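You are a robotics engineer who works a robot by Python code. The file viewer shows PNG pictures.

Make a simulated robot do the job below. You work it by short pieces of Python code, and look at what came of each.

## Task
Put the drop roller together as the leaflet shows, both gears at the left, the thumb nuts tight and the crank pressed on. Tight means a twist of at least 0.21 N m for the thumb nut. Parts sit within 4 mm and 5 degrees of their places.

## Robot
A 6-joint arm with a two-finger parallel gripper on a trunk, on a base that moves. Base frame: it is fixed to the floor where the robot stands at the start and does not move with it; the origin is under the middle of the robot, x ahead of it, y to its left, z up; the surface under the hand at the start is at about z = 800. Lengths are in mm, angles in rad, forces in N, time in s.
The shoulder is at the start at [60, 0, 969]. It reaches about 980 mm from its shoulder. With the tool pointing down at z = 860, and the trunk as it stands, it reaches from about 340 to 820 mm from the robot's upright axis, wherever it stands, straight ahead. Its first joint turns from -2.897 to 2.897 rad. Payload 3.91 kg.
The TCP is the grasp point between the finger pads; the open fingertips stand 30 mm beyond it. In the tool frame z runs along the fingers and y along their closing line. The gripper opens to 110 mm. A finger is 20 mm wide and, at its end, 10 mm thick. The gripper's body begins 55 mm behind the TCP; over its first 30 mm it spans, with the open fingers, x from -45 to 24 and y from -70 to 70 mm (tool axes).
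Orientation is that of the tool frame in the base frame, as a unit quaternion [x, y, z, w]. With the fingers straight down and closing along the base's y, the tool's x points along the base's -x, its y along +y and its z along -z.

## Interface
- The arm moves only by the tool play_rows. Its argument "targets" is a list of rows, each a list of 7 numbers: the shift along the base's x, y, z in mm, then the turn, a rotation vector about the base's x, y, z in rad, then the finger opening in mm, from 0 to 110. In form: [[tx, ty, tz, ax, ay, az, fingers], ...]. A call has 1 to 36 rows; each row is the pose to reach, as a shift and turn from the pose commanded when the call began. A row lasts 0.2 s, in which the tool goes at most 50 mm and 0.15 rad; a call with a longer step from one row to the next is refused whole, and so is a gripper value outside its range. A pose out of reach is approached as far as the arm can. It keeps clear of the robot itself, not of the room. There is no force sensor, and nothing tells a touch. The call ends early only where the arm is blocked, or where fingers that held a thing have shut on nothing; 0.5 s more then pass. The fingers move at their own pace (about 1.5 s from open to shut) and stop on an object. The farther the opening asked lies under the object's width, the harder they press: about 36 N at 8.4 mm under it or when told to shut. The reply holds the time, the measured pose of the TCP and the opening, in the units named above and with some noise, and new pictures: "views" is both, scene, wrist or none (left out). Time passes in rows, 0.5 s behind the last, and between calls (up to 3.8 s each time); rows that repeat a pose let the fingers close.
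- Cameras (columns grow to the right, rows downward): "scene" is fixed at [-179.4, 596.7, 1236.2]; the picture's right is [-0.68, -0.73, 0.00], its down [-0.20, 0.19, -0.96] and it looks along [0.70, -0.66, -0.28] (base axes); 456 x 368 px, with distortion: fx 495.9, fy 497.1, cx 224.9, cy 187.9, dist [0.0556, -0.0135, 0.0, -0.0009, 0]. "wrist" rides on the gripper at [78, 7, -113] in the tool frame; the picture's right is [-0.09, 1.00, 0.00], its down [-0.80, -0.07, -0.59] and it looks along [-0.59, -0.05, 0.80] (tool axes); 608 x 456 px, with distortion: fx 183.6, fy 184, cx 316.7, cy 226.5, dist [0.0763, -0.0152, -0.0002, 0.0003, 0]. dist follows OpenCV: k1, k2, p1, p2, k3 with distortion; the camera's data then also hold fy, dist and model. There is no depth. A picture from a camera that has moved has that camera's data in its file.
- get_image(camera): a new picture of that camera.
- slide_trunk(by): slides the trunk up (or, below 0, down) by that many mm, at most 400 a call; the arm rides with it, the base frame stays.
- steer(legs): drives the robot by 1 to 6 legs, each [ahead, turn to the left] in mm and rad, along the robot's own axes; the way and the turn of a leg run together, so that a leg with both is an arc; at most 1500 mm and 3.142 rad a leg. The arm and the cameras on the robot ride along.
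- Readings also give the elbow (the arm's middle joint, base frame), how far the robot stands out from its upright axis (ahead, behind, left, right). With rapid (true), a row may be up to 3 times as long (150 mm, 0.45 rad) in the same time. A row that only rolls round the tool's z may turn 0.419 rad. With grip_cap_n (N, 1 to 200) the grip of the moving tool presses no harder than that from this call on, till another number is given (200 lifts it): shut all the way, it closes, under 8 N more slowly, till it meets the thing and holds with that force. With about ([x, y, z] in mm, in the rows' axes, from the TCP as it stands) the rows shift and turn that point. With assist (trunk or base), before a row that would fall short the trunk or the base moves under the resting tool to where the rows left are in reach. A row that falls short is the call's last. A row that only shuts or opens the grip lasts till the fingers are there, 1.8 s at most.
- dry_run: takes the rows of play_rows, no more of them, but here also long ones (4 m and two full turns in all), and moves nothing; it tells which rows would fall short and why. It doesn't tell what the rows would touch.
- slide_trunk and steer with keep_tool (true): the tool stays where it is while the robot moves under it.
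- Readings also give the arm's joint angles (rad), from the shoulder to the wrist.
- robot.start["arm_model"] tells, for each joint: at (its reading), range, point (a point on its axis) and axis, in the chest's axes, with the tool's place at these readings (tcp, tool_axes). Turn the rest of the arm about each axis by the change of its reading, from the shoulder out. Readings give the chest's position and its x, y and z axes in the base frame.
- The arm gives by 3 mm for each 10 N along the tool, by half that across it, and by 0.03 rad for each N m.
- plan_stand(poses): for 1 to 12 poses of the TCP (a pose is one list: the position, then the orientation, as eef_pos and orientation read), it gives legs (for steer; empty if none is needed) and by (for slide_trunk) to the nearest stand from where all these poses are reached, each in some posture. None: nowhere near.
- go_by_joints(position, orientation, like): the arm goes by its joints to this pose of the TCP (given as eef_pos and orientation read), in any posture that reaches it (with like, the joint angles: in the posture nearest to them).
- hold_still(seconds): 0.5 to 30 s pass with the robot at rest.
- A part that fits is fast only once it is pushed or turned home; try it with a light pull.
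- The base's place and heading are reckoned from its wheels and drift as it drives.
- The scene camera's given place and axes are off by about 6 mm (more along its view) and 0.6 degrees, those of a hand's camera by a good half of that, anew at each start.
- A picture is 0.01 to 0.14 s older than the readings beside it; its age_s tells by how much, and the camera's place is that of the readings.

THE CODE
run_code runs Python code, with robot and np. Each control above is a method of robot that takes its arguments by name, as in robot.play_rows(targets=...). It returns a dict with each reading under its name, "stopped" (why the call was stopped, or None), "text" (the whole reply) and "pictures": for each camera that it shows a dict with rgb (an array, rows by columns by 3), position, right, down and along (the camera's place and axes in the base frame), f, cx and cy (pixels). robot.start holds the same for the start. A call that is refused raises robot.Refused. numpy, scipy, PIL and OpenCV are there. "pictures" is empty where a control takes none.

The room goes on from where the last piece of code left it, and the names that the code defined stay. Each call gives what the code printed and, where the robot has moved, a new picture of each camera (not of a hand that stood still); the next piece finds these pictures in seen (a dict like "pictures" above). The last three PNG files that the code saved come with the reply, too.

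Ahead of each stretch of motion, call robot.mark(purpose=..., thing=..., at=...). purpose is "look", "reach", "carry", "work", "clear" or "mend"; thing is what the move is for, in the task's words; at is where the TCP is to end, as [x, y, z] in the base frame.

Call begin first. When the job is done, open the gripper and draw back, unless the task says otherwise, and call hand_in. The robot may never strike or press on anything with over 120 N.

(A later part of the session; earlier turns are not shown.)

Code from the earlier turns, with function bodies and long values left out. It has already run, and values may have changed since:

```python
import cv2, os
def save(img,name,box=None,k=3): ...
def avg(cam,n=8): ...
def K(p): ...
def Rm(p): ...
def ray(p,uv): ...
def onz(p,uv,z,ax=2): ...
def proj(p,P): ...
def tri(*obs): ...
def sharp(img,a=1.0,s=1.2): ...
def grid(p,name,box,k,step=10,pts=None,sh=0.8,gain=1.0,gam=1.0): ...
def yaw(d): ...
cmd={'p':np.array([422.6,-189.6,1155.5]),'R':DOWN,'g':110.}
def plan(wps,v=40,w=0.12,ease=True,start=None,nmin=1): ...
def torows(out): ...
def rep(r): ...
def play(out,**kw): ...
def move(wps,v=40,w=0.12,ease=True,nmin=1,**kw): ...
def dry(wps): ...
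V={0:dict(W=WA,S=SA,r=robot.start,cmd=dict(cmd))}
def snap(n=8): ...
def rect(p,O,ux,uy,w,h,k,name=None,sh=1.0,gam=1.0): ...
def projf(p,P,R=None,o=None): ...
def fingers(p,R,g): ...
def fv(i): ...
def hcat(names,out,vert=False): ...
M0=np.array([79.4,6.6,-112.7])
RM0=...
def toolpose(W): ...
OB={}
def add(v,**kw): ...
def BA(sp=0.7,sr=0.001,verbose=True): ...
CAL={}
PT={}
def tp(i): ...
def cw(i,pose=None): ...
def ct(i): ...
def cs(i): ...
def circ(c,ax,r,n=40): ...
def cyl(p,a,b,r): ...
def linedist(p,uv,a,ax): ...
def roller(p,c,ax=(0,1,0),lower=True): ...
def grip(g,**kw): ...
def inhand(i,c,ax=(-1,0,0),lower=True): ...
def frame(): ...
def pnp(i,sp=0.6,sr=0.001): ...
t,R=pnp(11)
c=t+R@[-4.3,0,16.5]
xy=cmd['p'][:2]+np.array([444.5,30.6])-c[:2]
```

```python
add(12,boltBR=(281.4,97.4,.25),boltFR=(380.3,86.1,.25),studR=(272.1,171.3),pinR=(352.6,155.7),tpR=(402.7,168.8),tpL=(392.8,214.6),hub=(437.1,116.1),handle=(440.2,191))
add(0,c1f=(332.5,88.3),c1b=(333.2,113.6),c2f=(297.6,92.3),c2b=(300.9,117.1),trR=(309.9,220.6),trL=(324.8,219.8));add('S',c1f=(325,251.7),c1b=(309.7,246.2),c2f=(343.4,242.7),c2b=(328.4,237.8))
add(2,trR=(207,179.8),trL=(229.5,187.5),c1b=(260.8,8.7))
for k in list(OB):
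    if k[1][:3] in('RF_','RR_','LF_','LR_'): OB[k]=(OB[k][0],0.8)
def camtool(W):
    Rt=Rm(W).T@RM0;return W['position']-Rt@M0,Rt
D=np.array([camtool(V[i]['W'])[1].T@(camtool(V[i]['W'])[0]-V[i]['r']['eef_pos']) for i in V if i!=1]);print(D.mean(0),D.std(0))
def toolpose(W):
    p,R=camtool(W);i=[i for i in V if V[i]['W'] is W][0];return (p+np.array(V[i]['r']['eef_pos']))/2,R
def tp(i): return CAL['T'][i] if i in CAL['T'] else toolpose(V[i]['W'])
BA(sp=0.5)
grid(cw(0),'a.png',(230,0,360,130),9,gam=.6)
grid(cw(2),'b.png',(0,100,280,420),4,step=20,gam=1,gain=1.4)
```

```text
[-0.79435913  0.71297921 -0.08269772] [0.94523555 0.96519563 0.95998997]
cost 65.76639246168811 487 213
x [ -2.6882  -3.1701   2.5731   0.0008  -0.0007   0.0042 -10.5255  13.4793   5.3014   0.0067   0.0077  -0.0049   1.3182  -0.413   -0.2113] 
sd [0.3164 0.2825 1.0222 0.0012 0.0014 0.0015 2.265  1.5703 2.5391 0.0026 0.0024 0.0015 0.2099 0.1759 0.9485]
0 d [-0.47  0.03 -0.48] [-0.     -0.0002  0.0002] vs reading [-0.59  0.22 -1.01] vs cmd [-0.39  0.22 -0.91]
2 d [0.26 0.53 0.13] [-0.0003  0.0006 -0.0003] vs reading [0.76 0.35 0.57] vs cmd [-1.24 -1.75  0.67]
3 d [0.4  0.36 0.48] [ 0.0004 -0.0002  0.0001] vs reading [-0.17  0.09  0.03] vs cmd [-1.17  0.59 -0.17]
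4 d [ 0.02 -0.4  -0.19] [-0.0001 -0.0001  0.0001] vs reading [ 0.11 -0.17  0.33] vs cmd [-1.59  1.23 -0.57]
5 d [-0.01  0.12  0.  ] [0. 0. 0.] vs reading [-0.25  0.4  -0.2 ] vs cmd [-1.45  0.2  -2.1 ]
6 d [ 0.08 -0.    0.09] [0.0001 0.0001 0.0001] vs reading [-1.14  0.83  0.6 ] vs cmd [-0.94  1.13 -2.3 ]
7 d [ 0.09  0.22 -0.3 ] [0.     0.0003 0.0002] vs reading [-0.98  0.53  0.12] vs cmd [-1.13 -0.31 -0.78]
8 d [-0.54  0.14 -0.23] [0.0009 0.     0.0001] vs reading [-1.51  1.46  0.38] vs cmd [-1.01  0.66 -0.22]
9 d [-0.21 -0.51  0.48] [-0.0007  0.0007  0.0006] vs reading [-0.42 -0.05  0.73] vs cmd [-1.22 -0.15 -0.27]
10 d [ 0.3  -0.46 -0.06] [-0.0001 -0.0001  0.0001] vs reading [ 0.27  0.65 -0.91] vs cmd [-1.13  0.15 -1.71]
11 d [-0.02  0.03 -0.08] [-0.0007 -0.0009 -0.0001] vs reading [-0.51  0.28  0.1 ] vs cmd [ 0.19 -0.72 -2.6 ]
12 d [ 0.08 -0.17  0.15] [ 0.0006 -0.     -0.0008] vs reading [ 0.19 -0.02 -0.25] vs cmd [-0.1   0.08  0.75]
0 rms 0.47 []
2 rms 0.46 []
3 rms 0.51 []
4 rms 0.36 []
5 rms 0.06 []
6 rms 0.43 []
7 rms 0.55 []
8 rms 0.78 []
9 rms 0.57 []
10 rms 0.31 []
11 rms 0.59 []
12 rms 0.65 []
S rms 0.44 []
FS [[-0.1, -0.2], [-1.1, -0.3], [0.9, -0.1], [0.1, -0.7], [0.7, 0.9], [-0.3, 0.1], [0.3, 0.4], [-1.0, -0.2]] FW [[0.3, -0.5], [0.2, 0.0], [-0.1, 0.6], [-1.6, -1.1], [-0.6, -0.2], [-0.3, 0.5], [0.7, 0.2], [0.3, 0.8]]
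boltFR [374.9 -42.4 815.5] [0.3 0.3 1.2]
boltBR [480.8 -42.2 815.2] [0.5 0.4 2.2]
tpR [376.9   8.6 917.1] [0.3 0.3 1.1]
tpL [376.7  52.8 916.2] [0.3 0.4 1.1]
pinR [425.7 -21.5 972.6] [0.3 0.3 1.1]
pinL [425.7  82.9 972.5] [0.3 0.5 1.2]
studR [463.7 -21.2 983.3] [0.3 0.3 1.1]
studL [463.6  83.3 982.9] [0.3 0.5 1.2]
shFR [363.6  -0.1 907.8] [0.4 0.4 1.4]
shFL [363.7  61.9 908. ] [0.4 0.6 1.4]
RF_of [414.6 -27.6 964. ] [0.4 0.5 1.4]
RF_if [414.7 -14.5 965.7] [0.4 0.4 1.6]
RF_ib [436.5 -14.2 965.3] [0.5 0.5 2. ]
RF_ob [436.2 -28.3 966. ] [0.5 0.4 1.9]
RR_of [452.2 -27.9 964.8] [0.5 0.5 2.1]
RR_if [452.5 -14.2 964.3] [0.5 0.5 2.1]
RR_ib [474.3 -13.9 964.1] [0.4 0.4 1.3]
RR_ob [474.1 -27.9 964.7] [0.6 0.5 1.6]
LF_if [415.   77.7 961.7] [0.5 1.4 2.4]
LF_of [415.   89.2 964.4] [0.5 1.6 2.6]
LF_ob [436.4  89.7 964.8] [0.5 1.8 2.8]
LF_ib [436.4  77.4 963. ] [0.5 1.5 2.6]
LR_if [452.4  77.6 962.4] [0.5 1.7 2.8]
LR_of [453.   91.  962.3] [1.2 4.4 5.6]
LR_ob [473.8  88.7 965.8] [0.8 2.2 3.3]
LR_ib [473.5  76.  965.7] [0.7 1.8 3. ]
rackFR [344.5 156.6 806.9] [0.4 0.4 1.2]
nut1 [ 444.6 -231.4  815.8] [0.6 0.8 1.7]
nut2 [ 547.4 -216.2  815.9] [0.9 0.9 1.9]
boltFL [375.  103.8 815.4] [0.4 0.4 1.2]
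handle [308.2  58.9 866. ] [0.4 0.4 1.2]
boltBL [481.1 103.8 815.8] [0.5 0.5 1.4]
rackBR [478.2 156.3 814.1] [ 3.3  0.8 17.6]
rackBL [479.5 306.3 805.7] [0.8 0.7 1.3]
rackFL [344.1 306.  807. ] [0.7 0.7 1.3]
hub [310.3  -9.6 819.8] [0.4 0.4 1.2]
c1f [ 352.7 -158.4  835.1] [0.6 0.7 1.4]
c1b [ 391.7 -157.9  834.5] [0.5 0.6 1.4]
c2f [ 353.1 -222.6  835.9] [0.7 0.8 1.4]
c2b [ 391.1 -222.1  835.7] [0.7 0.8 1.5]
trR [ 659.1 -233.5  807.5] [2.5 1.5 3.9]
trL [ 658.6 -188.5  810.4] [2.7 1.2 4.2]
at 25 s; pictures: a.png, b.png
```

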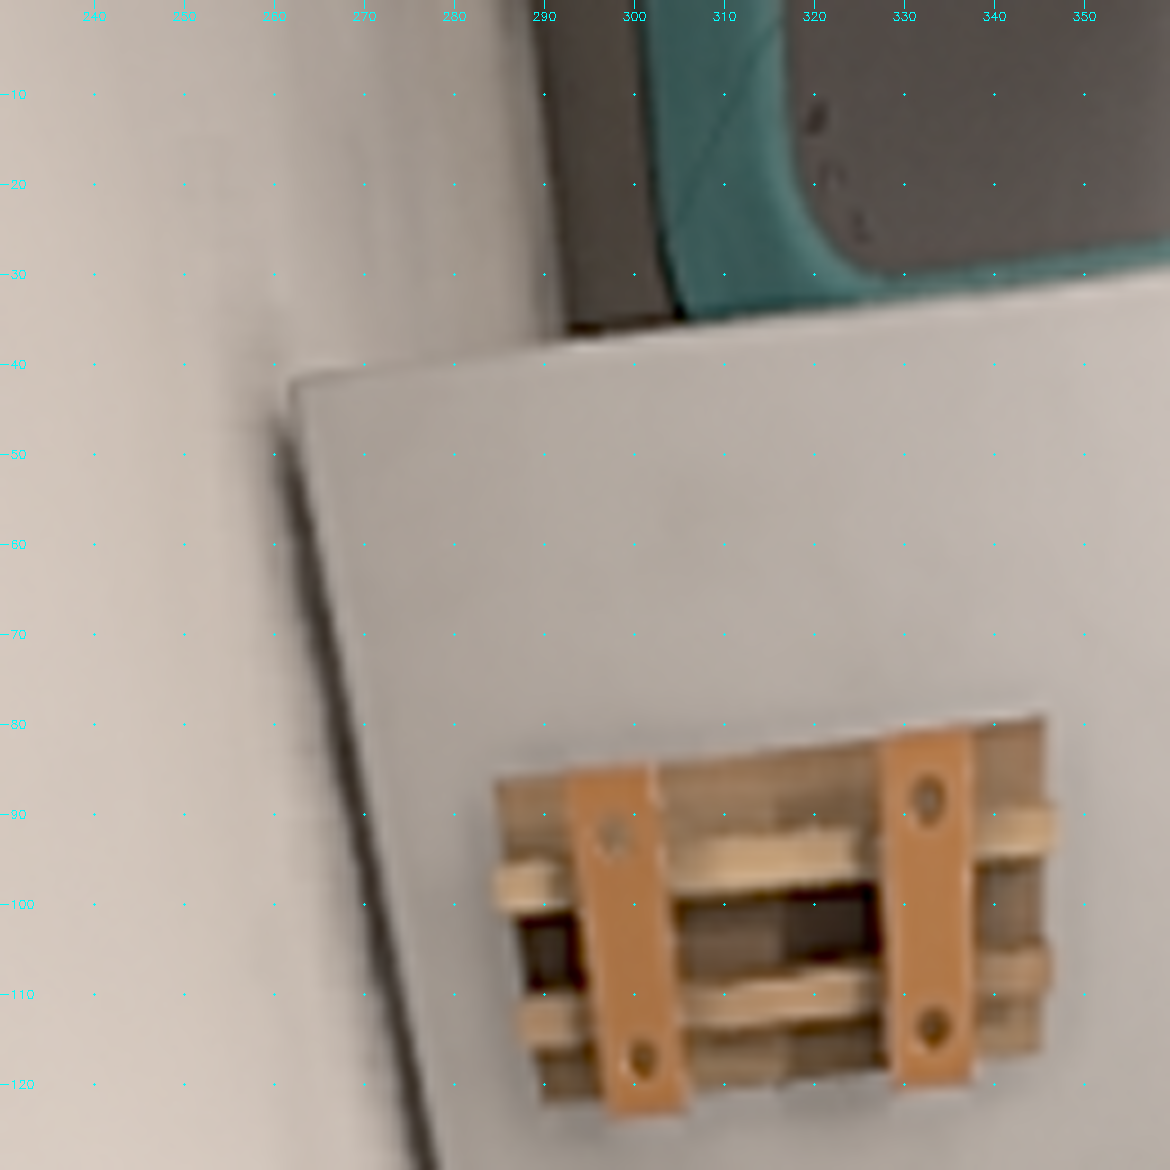

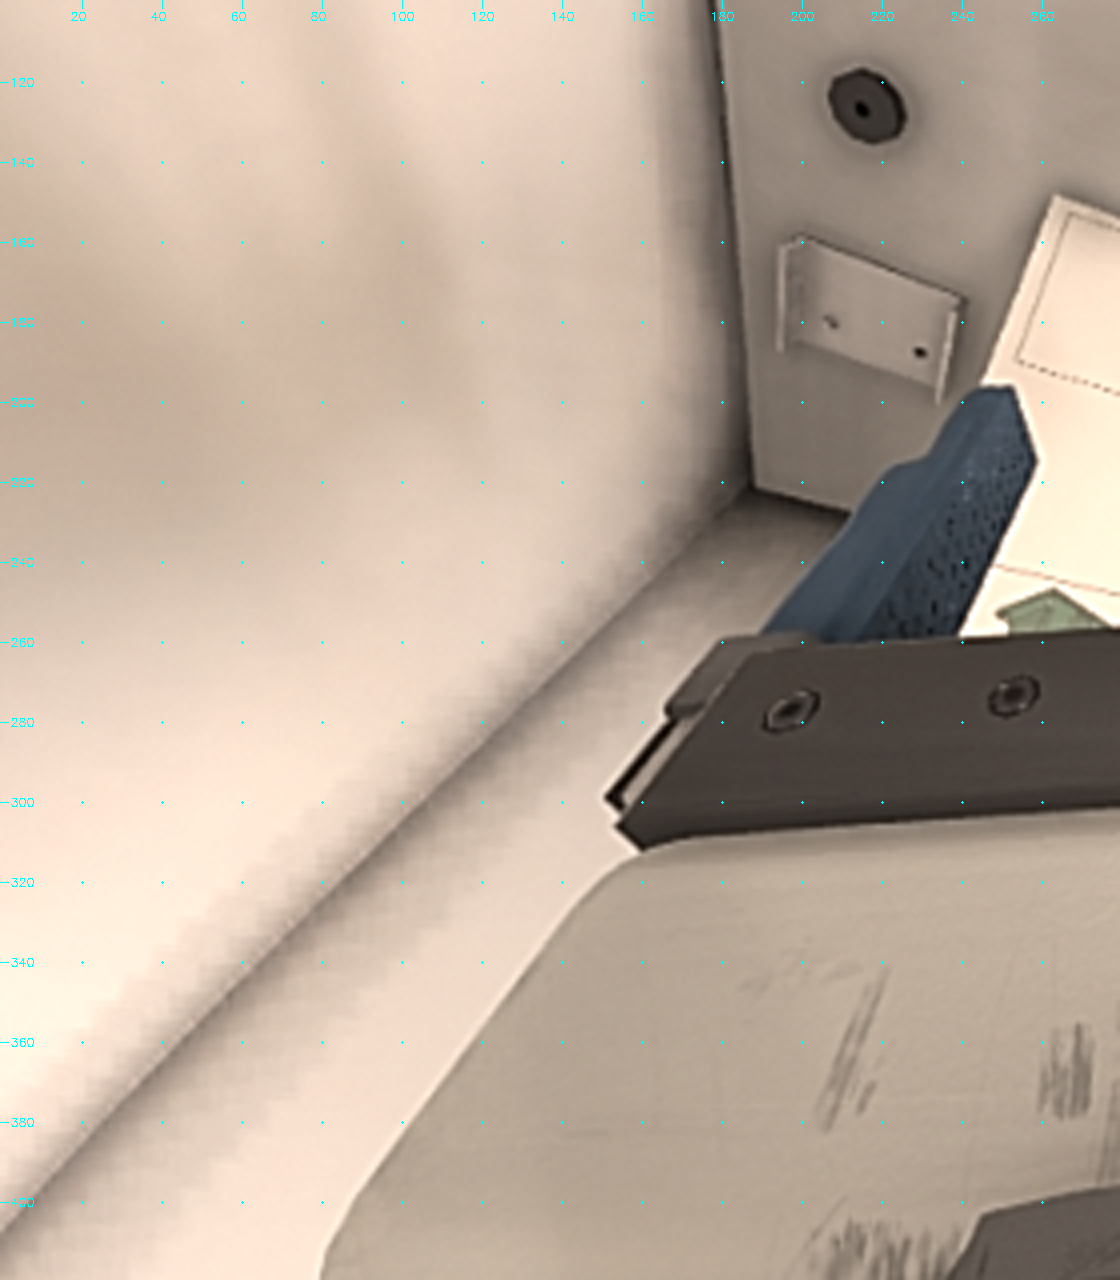

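```python
M0=np.array([78.6,7.3,-112.8]);BA(sp=0.5,verbose=False)
print('floor/wall',onz(cw(0),(289.5,5),0),onz(cw(0),(292.3,35),0))
print('table edge',onz(cw(0),(262,42),801),onz(cw(0),(276.7,120),801),onz(cw(2),(187.7,221),801),onz(cw(2),(181.5,130),801))
for uv in[(20,385),(100,303),(160,246)]:
    o,d=ray(cw(2),uv);print([(x,(o+d*(x-o[0])/d[0])[1].round(1)) for x in(800,810,820)])
o,d=ray(cs(0),(220.5,60));print([(x,(o+d*(x-o[0])/d[0])[1].round(1)) for x in(790,800,810,820)])
def box(x,y,z):
    L=[np.array([[x[0],y[0],k],[x[1],y[0],k],[x[1],y[1],k],[x[0],y[1],k],[x[0],y[0],k]],float) for k in z]
    return L+[np.array([[a,b,z[0]],[a,b,z[1]]],float) for a in x for b in y]
def T(i,L): t,R=tp(i);return [t+l@R.T for l in L]
G=box((-24,24),(-60,60),(-110,-62))+box((-45,-24),(-25,25),(-105,-55))+[circ([0,0,-135],[0,0,1],36),circ([0,0,-205],[0,0,1],55)]
for i,n in((4,'a.png'),(0,'b.png'),(10,'c.png')):
    u=proj(cs(i),tp(i)[0])[0].astype(int);grid(cs(i),n,(max(u[0]-70,0),max(u[1]-180,0),u[0]+70,u[1]+30),5,pts=T(i,G),gam=.7)
```

```text
cost 65.99495133735019 487 213
x [ -1.9649  -3.7561   2.7901   0.001   -0.0002   0.0034 -10.1731  13.5619   5.0919   0.0065   0.0071  -0.0057   1.2728  -0.429   -0.2348] 
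sd [0.3164 0.2826 1.0268 0.0012 0.0014 0.0014 2.2599 1.562  2.5391 0.0026 0.0023 0.0015 0.2095 0.1751 0.9524]
0 d [-0.25  0.06 -0.5 ] [ 0.     -0.0003  0.    ] vs reading [-0.78 -0.11 -1.08] vs cmd [-0.58 -0.11 -0.98]
2 d [0.51 0.57 0.13] [-0.0003  0.0005 -0.0004] vs reading [ 0.8  -0.1   0.53] vs cmd [-1.2  -2.2   0.63]
3 d [0.44 0.38 0.47] [ 0.0004 -0.0002  0.0001] vs reading [ 0.07 -0.38 -0.03] vs cmd [-0.93  0.12 -0.23]
4 d [ 0.07 -0.41 -0.2 ] [-0.0001 -0.0002  0.0001] vs reading [ 0.51 -0.58  0.27] vs cmd [-1.19  0.82 -0.63]
5 d [-0.01  0.12  0.  ] [0. 0. 0.] vs reading [ 0.11 -0.01 -0.25] vs cmd [-1.09 -0.21 -2.15]
6 d [-0.01 -0.03  0.09] [0.0001 0.0002 0.0001] vs reading [-0.88  0.41  0.55] vs cmd [-0.68  0.71 -2.35]
7 d [-0.    0.21 -0.29] [0.     0.0003 0.0002] vs reading [-0.73  0.12  0.08] vs cmd [-0.88 -0.73 -0.82]
8 d [-0.63  0.14 -0.22] [0.0009 0.     0.0001] vs reading [-1.25  1.06  0.35] vs cmd [-0.75  0.26 -0.25]
9 d [-0.3  -0.54  0.48] [-0.0008  0.0007  0.0007] vs reading [-0.17 -0.47  0.68] vs cmd [-0.97 -0.57 -0.32]
10 d [ 0.37 -0.42 -0.07] [-0.     -0.0001  0.0001] vs reading [ 0.69  0.29 -0.96] vs cmd [-0.71 -0.21 -1.76]
11 d [-0.11  0.01 -0.08] [-0.0007 -0.0009 -0.0001] vs reading [-0.25 -0.14  0.05] vs cmd [ 0.45 -1.14 -2.65]
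12 d [-0.01 -0.18  0.16] [ 0.0006 -0.     -0.0008] vs reading [ 0.45 -0.43 -0.29] vs cmd [ 0.16 -0.33  0.71]
0 rms 0.47 []
2 rms 0.46 []
3 rms 0.51 []
4 rms 0.33 []
5 rms 0.06 []
6 rms 0.43 []
7 rms 0.55 []
8 rms 0.78 []
9 rms 0.57 []
10 rms 0.33 []
11 rms 0.6 []
12 rms 0.65 []
S rms 0.42 []
FS [[-0.1, -0.2], [-1.1, -0.4], [1.0, -0.1], [0.1, -0.7], [0.6, 1.0], [-0.3, 0.1], [0.3, 0.5], [-0.9, -0.3]] FW [[0.2, -0.4], [0.2, 0.1], [-0.2, 0.5], [-1.6, -1.3], [-0.7, -0.1], [-0.3, 0.4], [0.6, 0.1], [0.2, 0.7]]
floor/wall [  74.85747735 -284.04676577    0.        ] [ 161.84138266 -286.92500774    0.        ]
table edge [ 282.17728702 -277.16326667  801.        ] [ 396.13332563 -277.87667921  801.        ] [ 791.44778363 -279.08903001  801.        ] [ 579.20207618 -277.22194161  801.        ]
[(800, np.float64(-287.1)), (810, np.float64(-292.9)), (820, np.float64(-298.8))]
[(800, np.float64(-288.7)), (810, np.float64(-294.6)), (820, np.float64(-300.5))]
[(800, np.float64(-287.6)), (810, np.float64(-293.5)), (820, np.float64(-299.4))]
[(790, np.float64(-277.4)), (800, np.float64(-286.4)), (810, np.float64(-295.5)), (820, np.float64(-304.5))]
at 25 s; pictures: a.png, b.png, c.png
```

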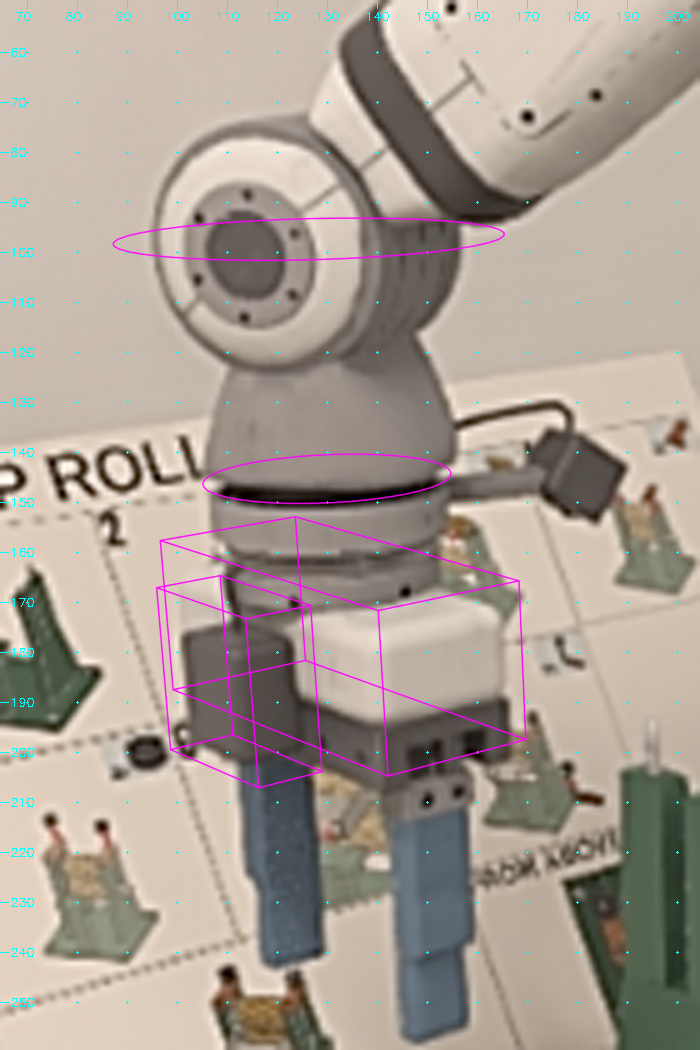

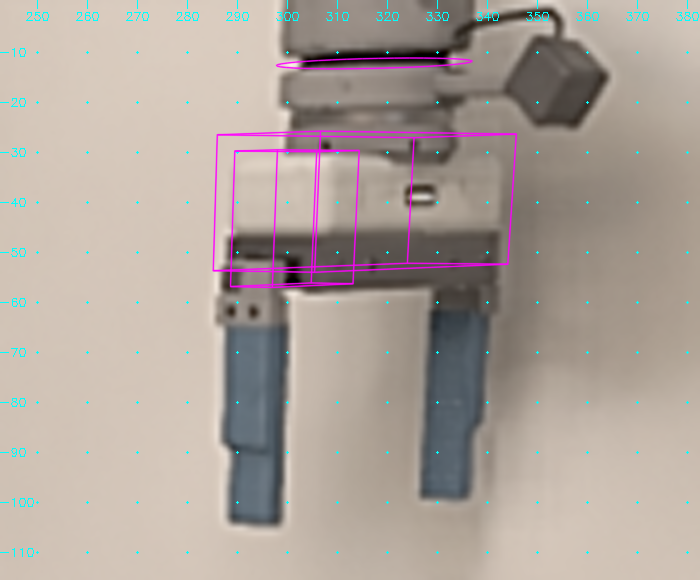

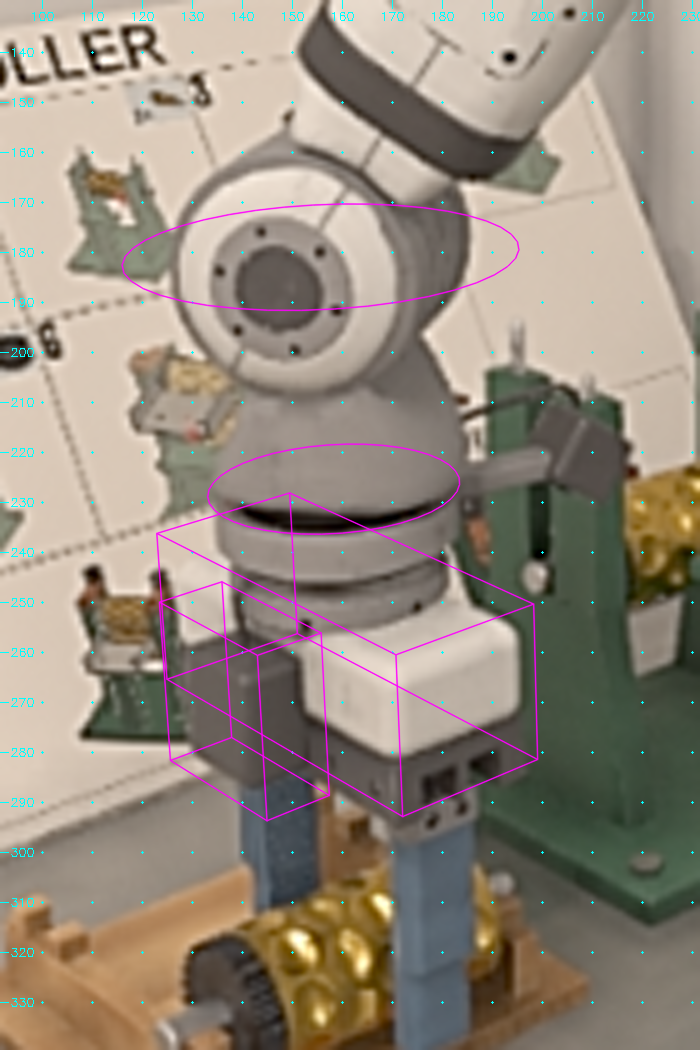

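```python
robot.mark(purpose='clear',thing='upper roller',at=[444,27,1030])
grip(54)
move([([444.3,27,990],None,54),([440,22,1035],yaw(85),54)],v=[25,35],ease=False)
robot.mark(purpose='reach',thing='first cap',at=[372,-158,859])
move([([410,-70,1040],yaw(45),44),([378,-150,990],yaw(8),36),([372.5,-158,910],yaw(0),36)],v=35,w=0.14)
W,S=snap()
def cap(c,R=np.eye(3)):
    L=box((-30,30),(-7,7),(-8,0))+box((-6,6),(-7,7),(-28,-8))+[circ([s*19,0,0],[0,0,1],4) for s in(1,-1)]
    return [np.array(c)+l@R.T for l in L]
grid(cw(13),'a.png',(190,70,400,230),7,gam=.7)
grid(cs(13),'b.png',(170,160,370,290),7,pts=cap([372.2,-158.2,835])+cap([372.2,-222.3,835]),gam=.7)
```

```text
t 26.2 stop None pos [444.1, 28.0, 952.7] err [-0.2  0.6 -1.8] rot [-0.003 -0.003  0.003] open 53.7 q [-0.072, 0.093, 0.0, 2.166, -0.003, 0.881, -1.497] chest [-0.2, -0.3, 969.2]
t 27.3 stop None pos [439.9, 20.0, 1034.5] err [-0.1 -2.  -0.5] rot [-0.003 -0.006  0.004] open 53.7 q [-0.054, -0.019, 0.0, 2.049, -0.003, 1.107, -1.431] chest [0.0, -0.2, 969.1]
t 30.5 stop None pos [370.5, -158.8, 908.4] err [-2.  -0.8 -1.6] rot [0.002 0.002 0.002] open 37.5 q [0.471, 0.094, 0.0, 2.318, 0.0, 0.733, -0.473] chest [-0.4, -0.3, 969.2]
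view 13
at 30 s; pictures: scene, wrist, a.png, b.png
```

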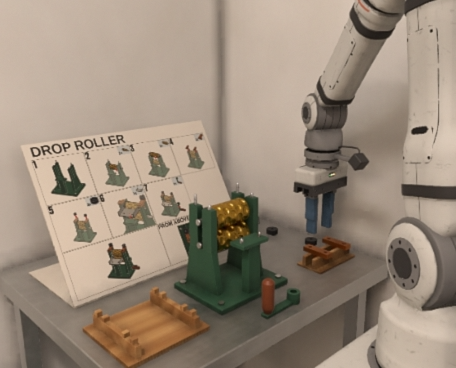

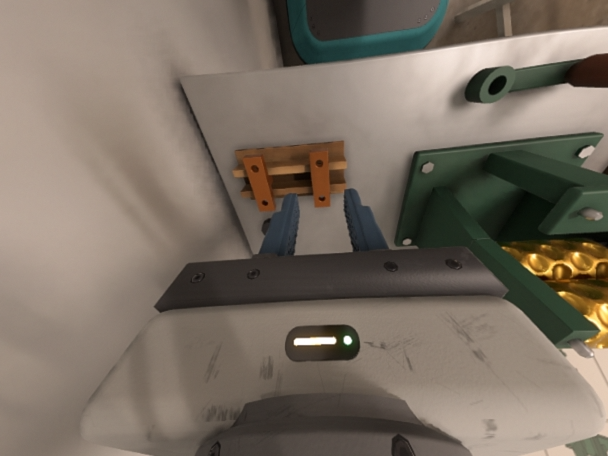

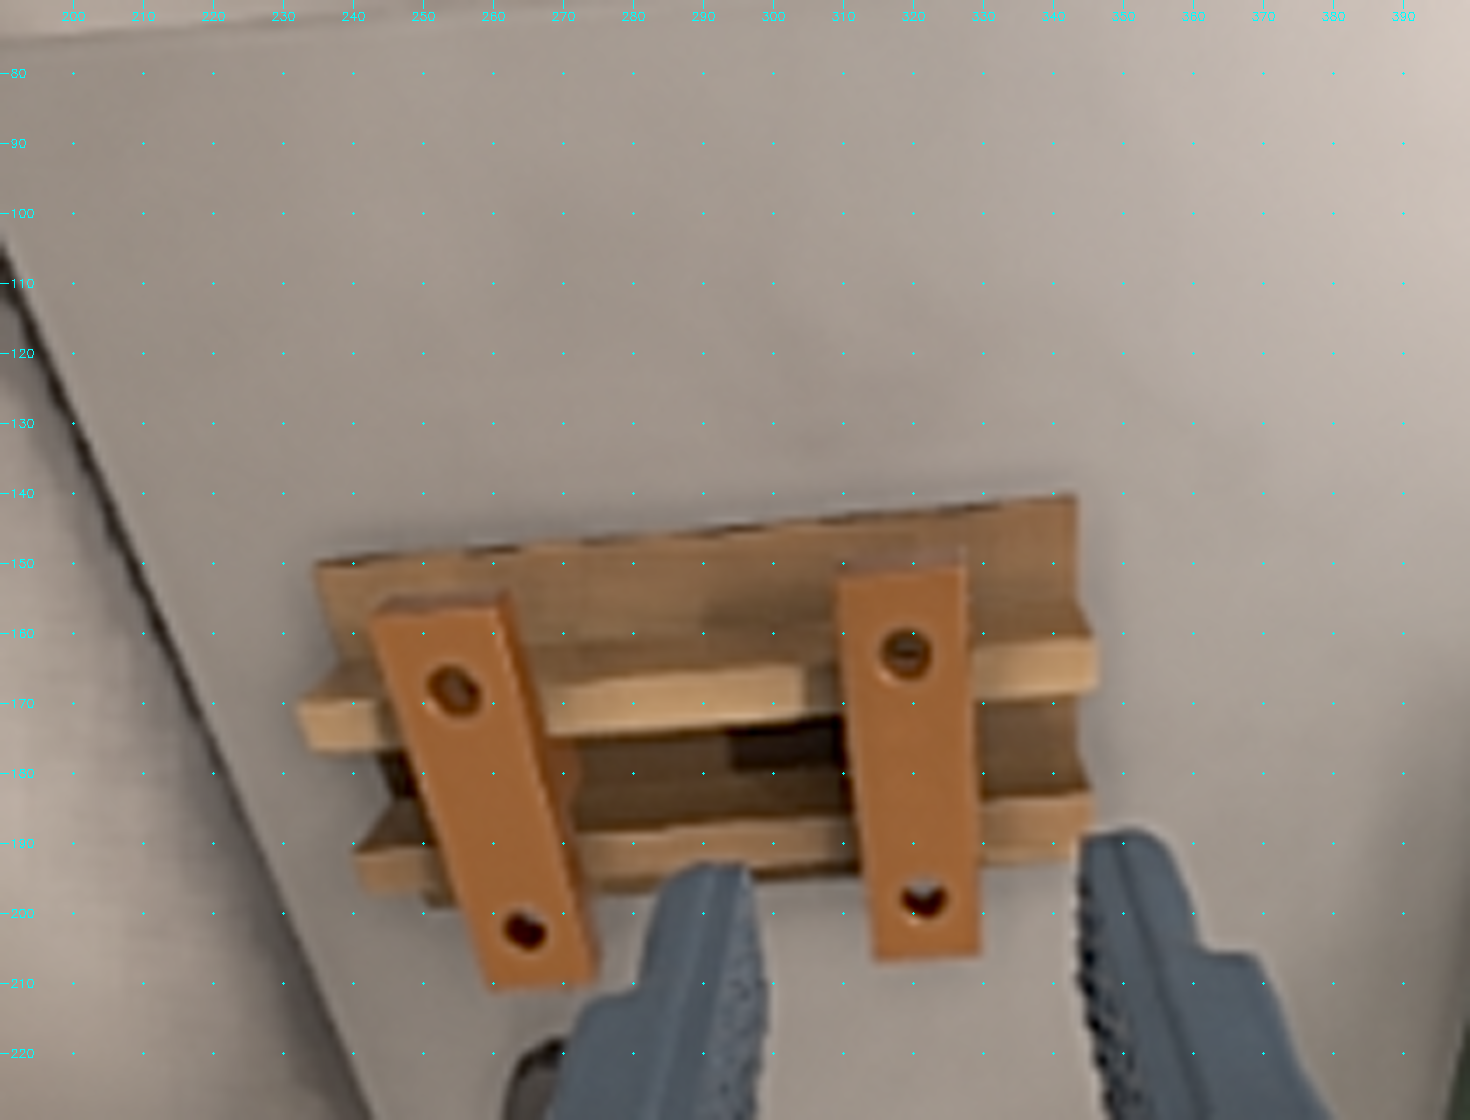

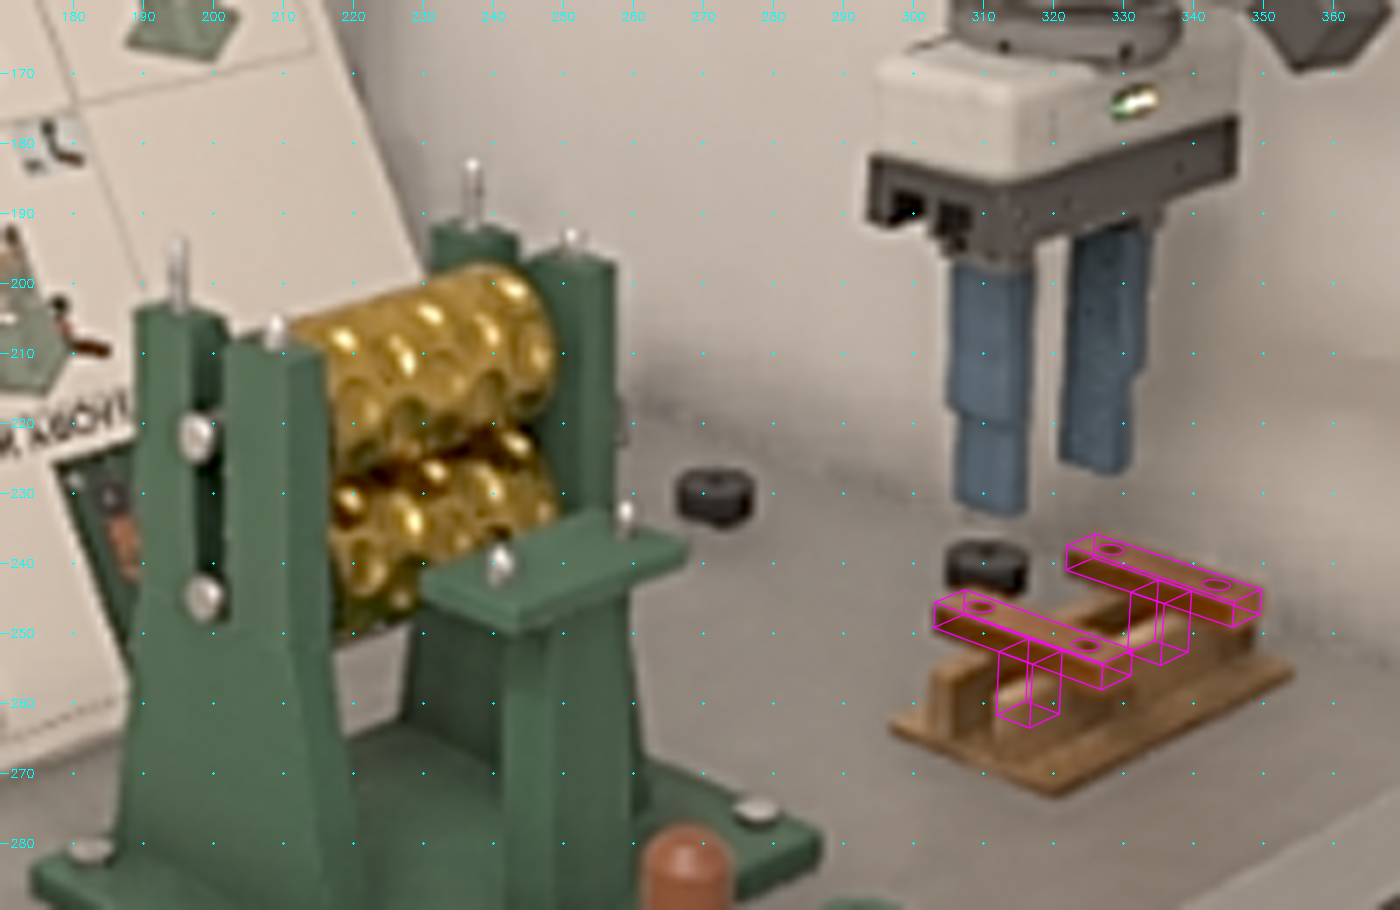

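```python
def blob(i,P,r,bright=True,k=6,cam=None):
    p=cam or cw(i);P=np.array(P,float)
    for it in range(3):
        im=rect(p,P-[r,r,0],[1,0,0],[0,1,0],2*r,2*r,k,sh=0.0).astype(float)[...,0]
        n=im.shape[0];c=im[n//2-k:n//2+k,n//2-k:n//2+k].mean();yy,xx=np.mgrid[:n,:n];rr=np.hypot(xx-n/2,yy-n/2)/k
        e=np.median(im[(rr>r*.8)&(rr<r)]);m=((im>(c+e)/2) if bright else (im<(c+e)/2))&(rr<r)
        _,lab=cv2.connectedComponents(m.astype(np.uint8));m=lab==lab[n//2,n//2]
        P=P+[xx[m].mean()/k-r,yy[m].mean()/k-r,0]
    return P,projf(p,P)[0],np.sqrt(m.sum()/np.pi)/k
def bolts(i,names):
    for b in names:
        P,uv,r=blob(i,PT[b],8.5);print(b,(P-PT[b]).round(2),uv.round(1),round(r,1))
        if np.linalg.norm(P-PT[b])<3 and 3.5<r<6.5: add(i,**{b:(*uv,.3)})
bolts(13,['boltFR','boltBR','boltFL'])
add(13,c1f=(319,162.9),c1b=(321.5,197.6),c2f=(254.4,168.3),c2b=(264.6,202),hub=(496.3,86,.8))
BA(sp=.5,verbose=False)
for k in('c1f','c1b','c2f','c2b','hub','handle','pinR','studR','pinL','studL','nut1','nut2'): print(k,PT[k].round(1))
grid(cw(13),'a.png',(220,130,370,220),9,pts=cap((PT['c1f']+PT['c1b'])/2)+cap((PT['c2f']+PT['c2b'])/2),gam=.7)
grid(cw(13),'b.png',(455,40,608,120),9,gam=.7,pts=[PT['hub'][None]])
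```

```text
boltFR [-0.74  0.96  0.  ] [427.6 167.4] 5.6
boltBR [0.1  0.78 0.  ] [406.5 241.6] 5.7
boltFL [-0.57  1.55  0.  ] [586.7 151.7] 5.5
cost 70.74735323608326 509 219
x [-2.0777 -3.6601  2.8818  0.001   0.0005  0.0028 -9.6337 13.8922  6.0379  0.0076  0.0064 -0.0063  1.2339 -0.4478 -0.2374] 
sd [0.2966 0.2736 1.0205 0.0011 0.0014 0.0013 2.1914 1.4938 2.4271 0.0024 0.0023 0.0015 0.2019 0.1737 0.9538]
0 d [-0.55  0.18 -0.57] [ 0.0002 -0.0001 -0.0001] vs reading [-1.08  0.01 -1.15] vs cmd [-0.88  0.01 -1.05]
2 d [0.33 0.6  0.09] [-0.0002  0.0007 -0.0004] vs reading [ 0.62 -0.07  0.49] vs cmd [-1.38 -2.17  0.59]
3 d [0.41 0.36 0.48] [ 0.0005 -0.0001  0.0001] vs reading [ 0.03 -0.4  -0.02] vs cmd [-0.97  0.1  -0.22]
4 d [ 0.11 -0.36 -0.1 ] [-0.0001 -0.0002  0.0001] vs reading [ 0.55 -0.52  0.36] vs cmd [-1.15  0.88 -0.54]
5 d [-0.01  0.14  0.  ] [0. 0. 0.] vs reading [ 0.1   0.02 -0.25] vs cmd [-1.1  -0.18 -2.15]
6 d [-0.05 -0.01  0.1 ] [0.0001 0.0002 0.    ] vs reading [-0.92  0.43  0.56] vs cmd [-0.72  0.73 -2.34]
7 d [-0.04  0.23 -0.28] [0.     0.0003 0.0002] vs reading [-0.76  0.13  0.09] vs cmd [-0.91 -0.71 -0.81]
8 d [-0.66  0.15 -0.19] [0.0009 0.     0.    ] vs reading [-1.28  1.07  0.37] vs cmd [-0.78  0.27 -0.23]
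9 d [-0.34 -0.52  0.48] [-0.0007  0.0007  0.0006] vs reading [-0.21 -0.45  0.68] vs cmd [-1.01 -0.55 -0.32]
10 d [ 0.44 -0.35 -0.07] [-0.     -0.0001  0.0001] vs reading [ 0.77  0.36 -0.97] vs cmd [-0.63 -0.14 -1.77]
11 d [-0.15  0.03 -0.07] [-0.0007 -0.0009 -0.0002] vs reading [-0.29 -0.12  0.06] vs cmd [ 0.41 -1.12 -2.64]
12 d [-0.04 -0.17  0.18] [ 0.0006 -0.     -0.0009] vs reading [ 0.42 -0.41 -0.27] vs cmd [ 0.13 -0.31  0.73]
13 d [ 0.56 -0.35 -0.07] [-0.0006 -0.0001  0.0003] vs reading [ 0.64 -0.06 -0.75] vs cmd [-1.36 -0.86 -2.35]
0 rms 0.48 []
2 rms 0.47 []
3 rms 0.52 []
4 rms 0.3 []
5 rms 0.07 []
6 rms 0.42 []
7 rms 0.54 []
8 rms 0.79 []
9 rms 0.57 []
10 rms 0.34 []
11 rms 0.59 []
12 rms 0.66 []
13 rms 0.45 []
S rms 0.45 []
FS [[-0.1, -0.4], [-1.2, -0.7], [1.0, -0.1], [0.0, -0.9], [0.6, 0.9], [-0.2, 0.1], [0.3, 0.5], [-0.7, -0.2]] FW [[0.2, -0.4], [0.2, 0.1], [-0.2, 0.3], [-1.6, -1.5], [-0.7, -0.1], [-0.3, 0.4], [0.5, -0.0], [0.2, 0.5]]
c1f [ 352.5 -158.2  834.8]
c1b [ 391.3 -158.2  833.3]
c2f [ 352.7 -222.4  835.3]
c2b [ 390.5 -222.2  835. ]
hub [310.5  -9.5 819.6]
handle [308.5  58.9 865.8]
pinR [425.8 -21.7 972.4]
studR [463.8 -21.5 983.1]
pinL [425.9  82.6 972.4]
studL [463.9  82.9 982.8]
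nut1 [ 444.2 -231.7  815.4]
nut2 [ 547.2 -216.6  815.4]
at 30 s; pictures: a.png, b.png
```

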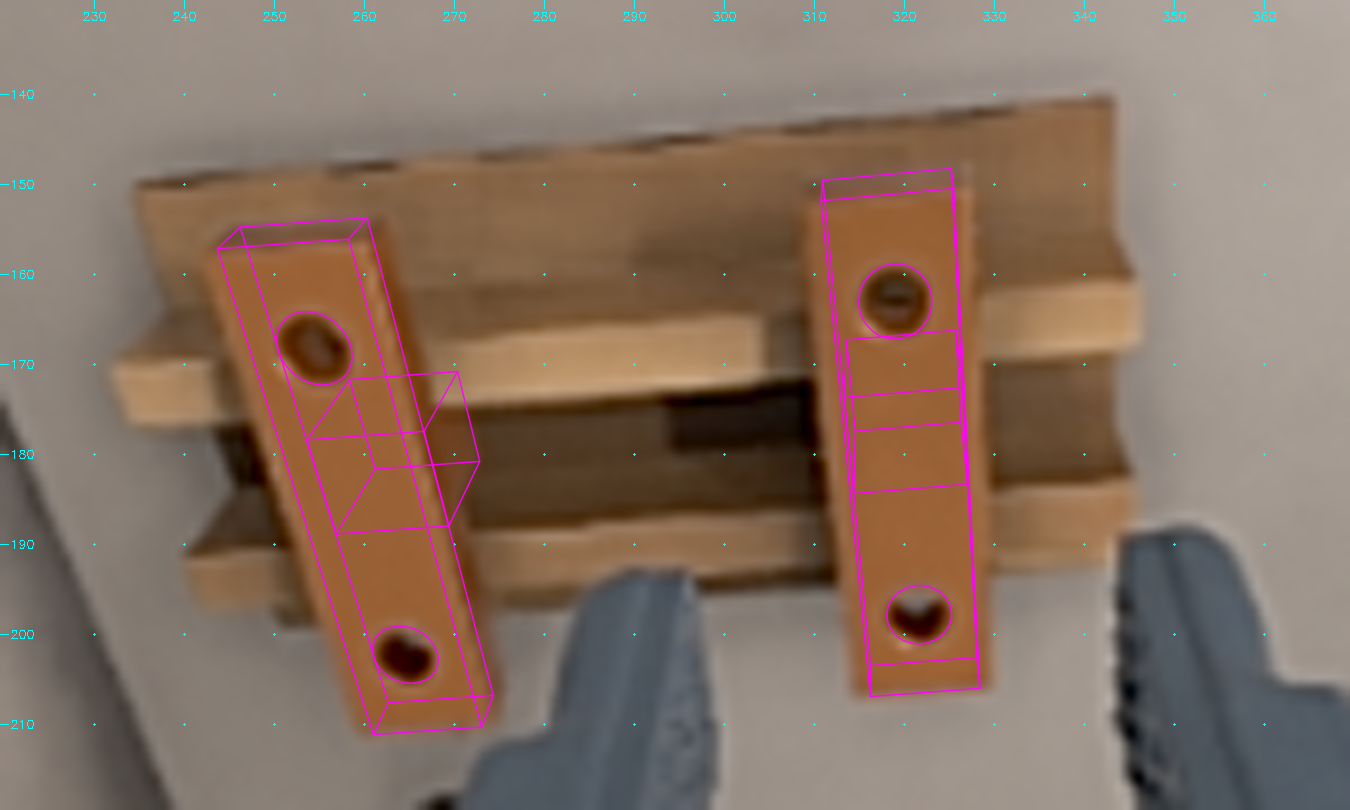

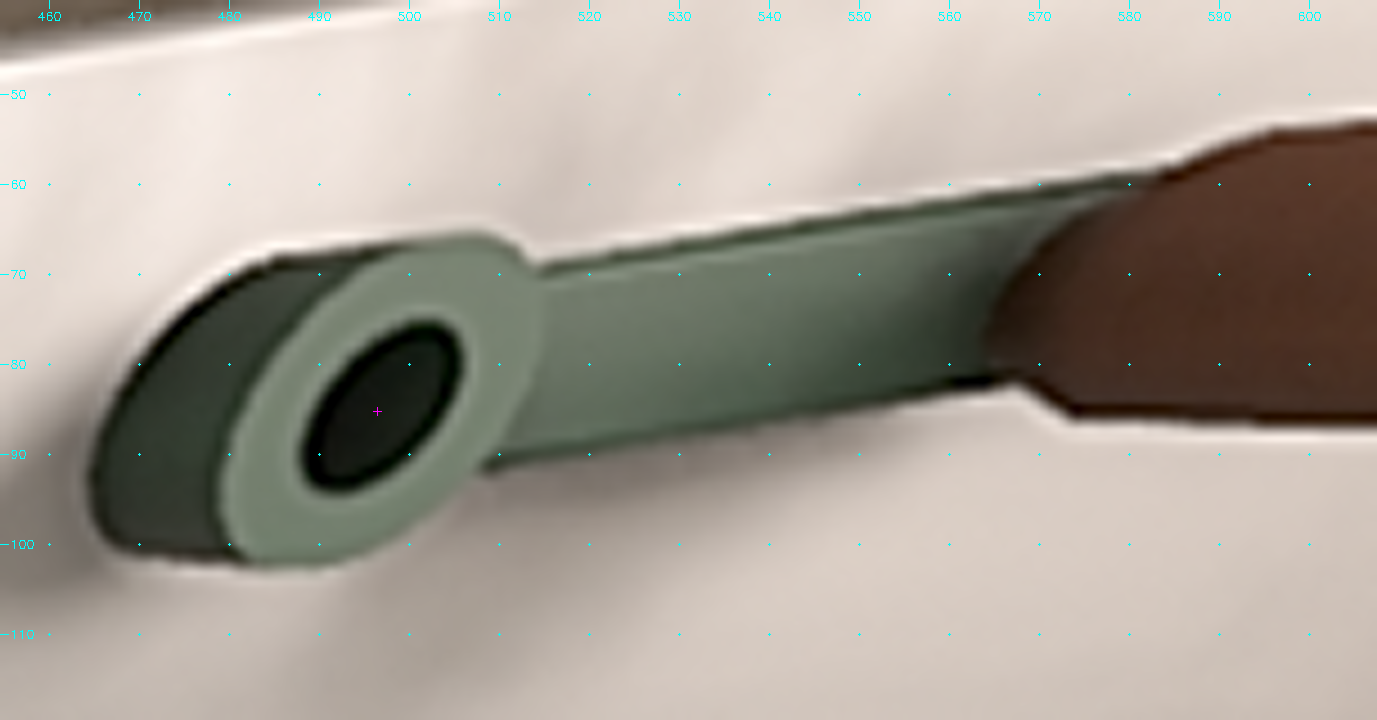

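```python
def cap(c,R=np.eye(3)):
    L=box((-30,30),(-9,9),(-8,0))+box((-6,6),(-6,6),(-27,-8))+[circ([s*19,0,0],[0,0,1],3.8) for s in(1,-1)]
    return [np.array(c)+l@R.T for l in L]
move([([372.9,-157.5,875],None,None),([372.9,-157.5,859.8],None,None)],v=[25,10])
grip(0)
W,S=snap()
grid(cw(14),'a.png',(260,140,390,250),9,pts=cap([371.7,-158.2,835]),gam=.7)
grid(cs(14),'b.png',(280,200,370,290),9,pts=cap([371.7,-158.2,835]),gam=.7)
```

```text
t 31.7 stop None pos [373.6, -157.3, 859.8] err [0.7 0.2 0. ] rot [0.002 0.002 0.002] open 37.5 q [0.468, 0.199, 0.0, 2.361, 0.0, 0.581, -0.469] chest [-0.2, -0.3, 969.2]
t 32.4 stop None pos [373.7, -157.3, 859.5] err [ 0.8  0.2 -0.3] rot [0.002 0.002 0.002] open 17.1 q [0.466, 0.201, 0.0, 2.361, 0.0, 0.581, -0.469] chest [-0.2, -0.3, 969.2]
view 14
at 32 s; pictures: scene, wrist, a.png, b.png
```

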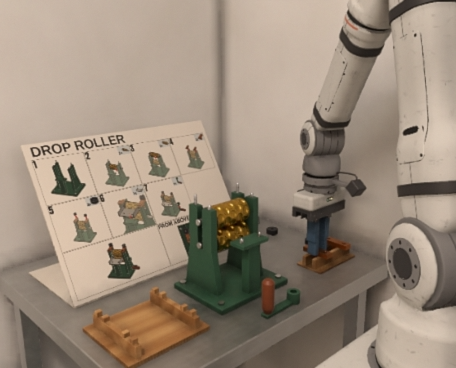

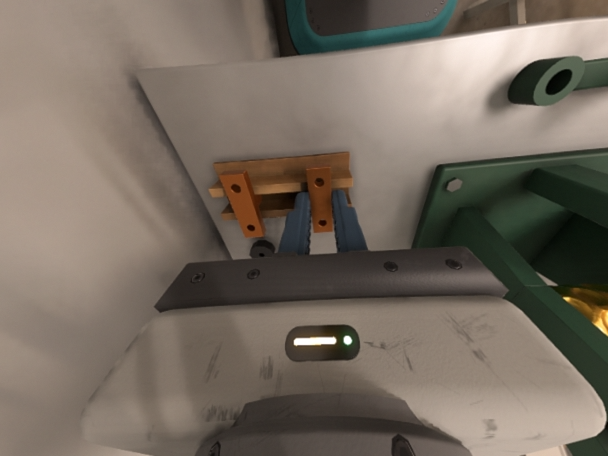

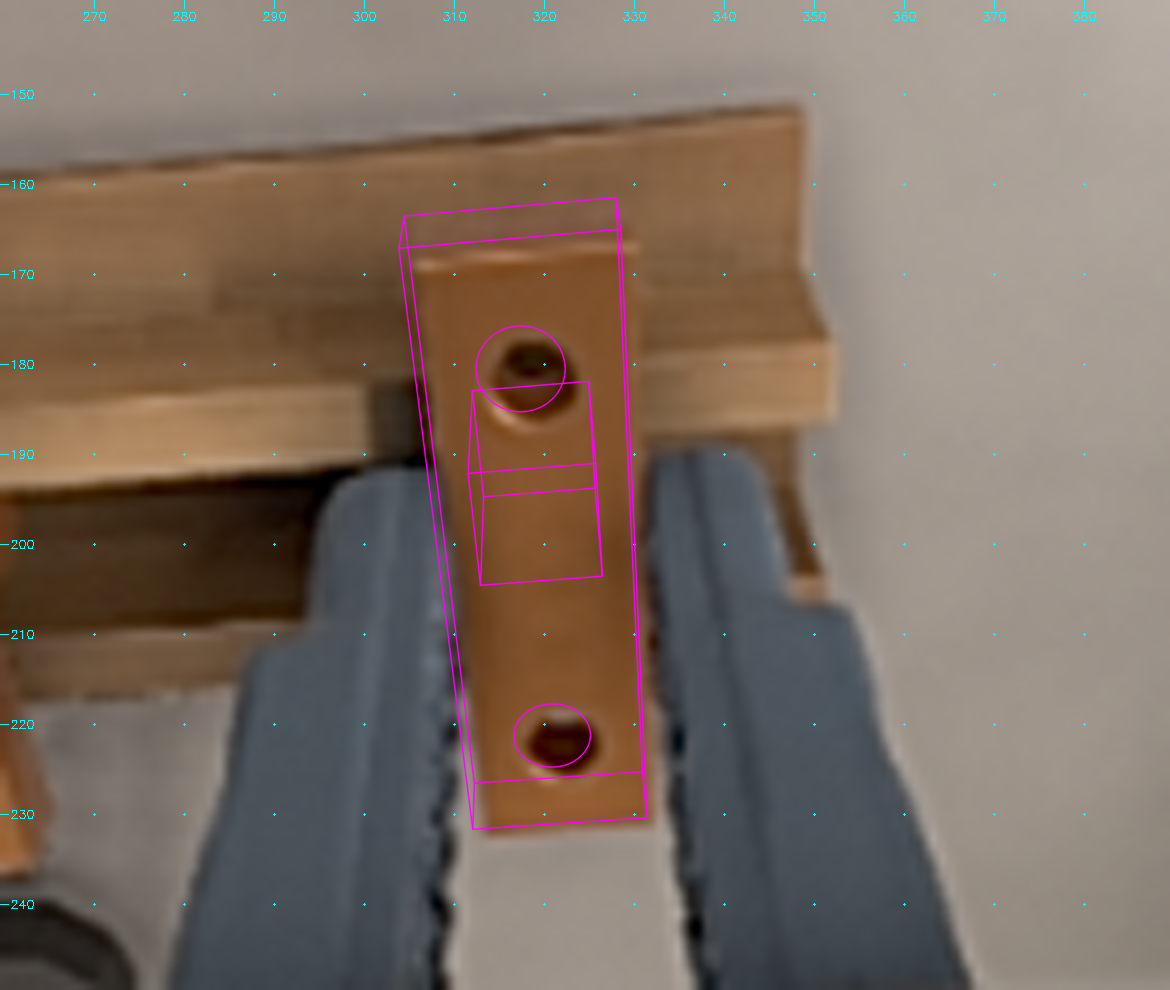

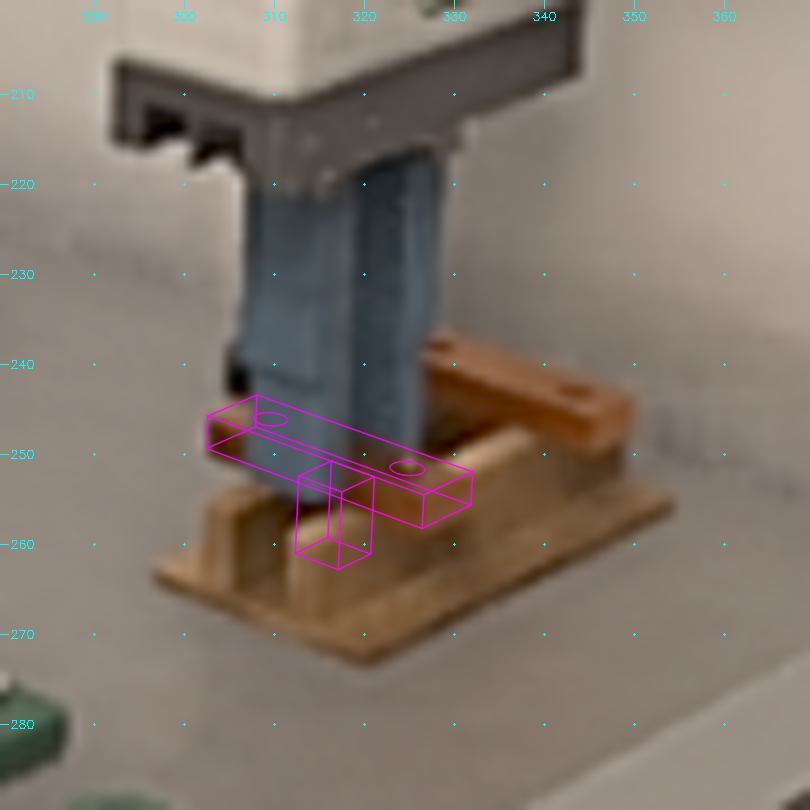

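```python
bolts(14,['boltFR'])
for k in('c2f','c2b'):
    P,uv,r=blob(14,PT[k],7,False);print(k,P,uv,r)
pnp(14)
print(onz(ct(14),(319,181.8),24.5),onz(ct(14),(321.8,222.3),24.5))
robot.mark(purpose='carry',thing='first cap',at=[446,82.7,997.5])
move([([372.9,-157.5,895],None,None),([385,-130,1020],None,None),([420,-20,1055],None,None),([445,72,1048],None,None),([446,82.7,1022],None,None)],v=[22,42,42,35,18])
W,S=snap()
bolts(15,['boltFL','boltFR']);pnp(15)
grid(cw(15),'a.png',(180,110,400,260),6,pts=frame(),gam=.7)
grid(cs(15),'b.png',(170,150,250,230),12,pts=frame(),gam=.7)
```

```text
boltFR [1.14 1.17 0.  ] [454.3 184.9] 5.5
c2f [ 353.6932728  -221.87316384  835.32716463] [235.69434195 187.99350611] 3.5195965304732284
c2b [ 392.17091235 -222.13435589  835.01476898] [250.61826984 227.44295329] 3.422801805512565
pnp 14 [ 372.87 -157.77  858.77] d [-0.5848 -0.5    -0.6636 -0.0003  0.0001  0.0002] cost 1.7 vs cmd [-0.03 -0.27 -1.03]
[19.61614015  0.25190623 24.5       ] [-18.53228961  -0.21594856  24.5       ]
t 35.6 stop None pos [446.5, 82.7, 1020.4] err [ 0.5  0.  -1.6] rot [0.    0.002 0.002] open 17.2 q [-0.209, 0.035, 0.0, 2.03, 0.002, 1.08, 0.206] chest [-0.2, -0.2, 969.2]
view 15
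boltFL [-0.12  0.58  0.  ] [330.8  89.4] 5.6
boltFR [0.2 0.7 0. ] [224.4  99.2] 5.6
pnp 15 [ 446.11   82.41 1020.35] d [-0.0302 -0.4772  0.1195 -0.0003  0.     -0.0002] cost 0.7 vs cmd [ 0.11 -0.29 -1.65]
at 36 s; pictures: scene, wrist, a.png, b.png
```

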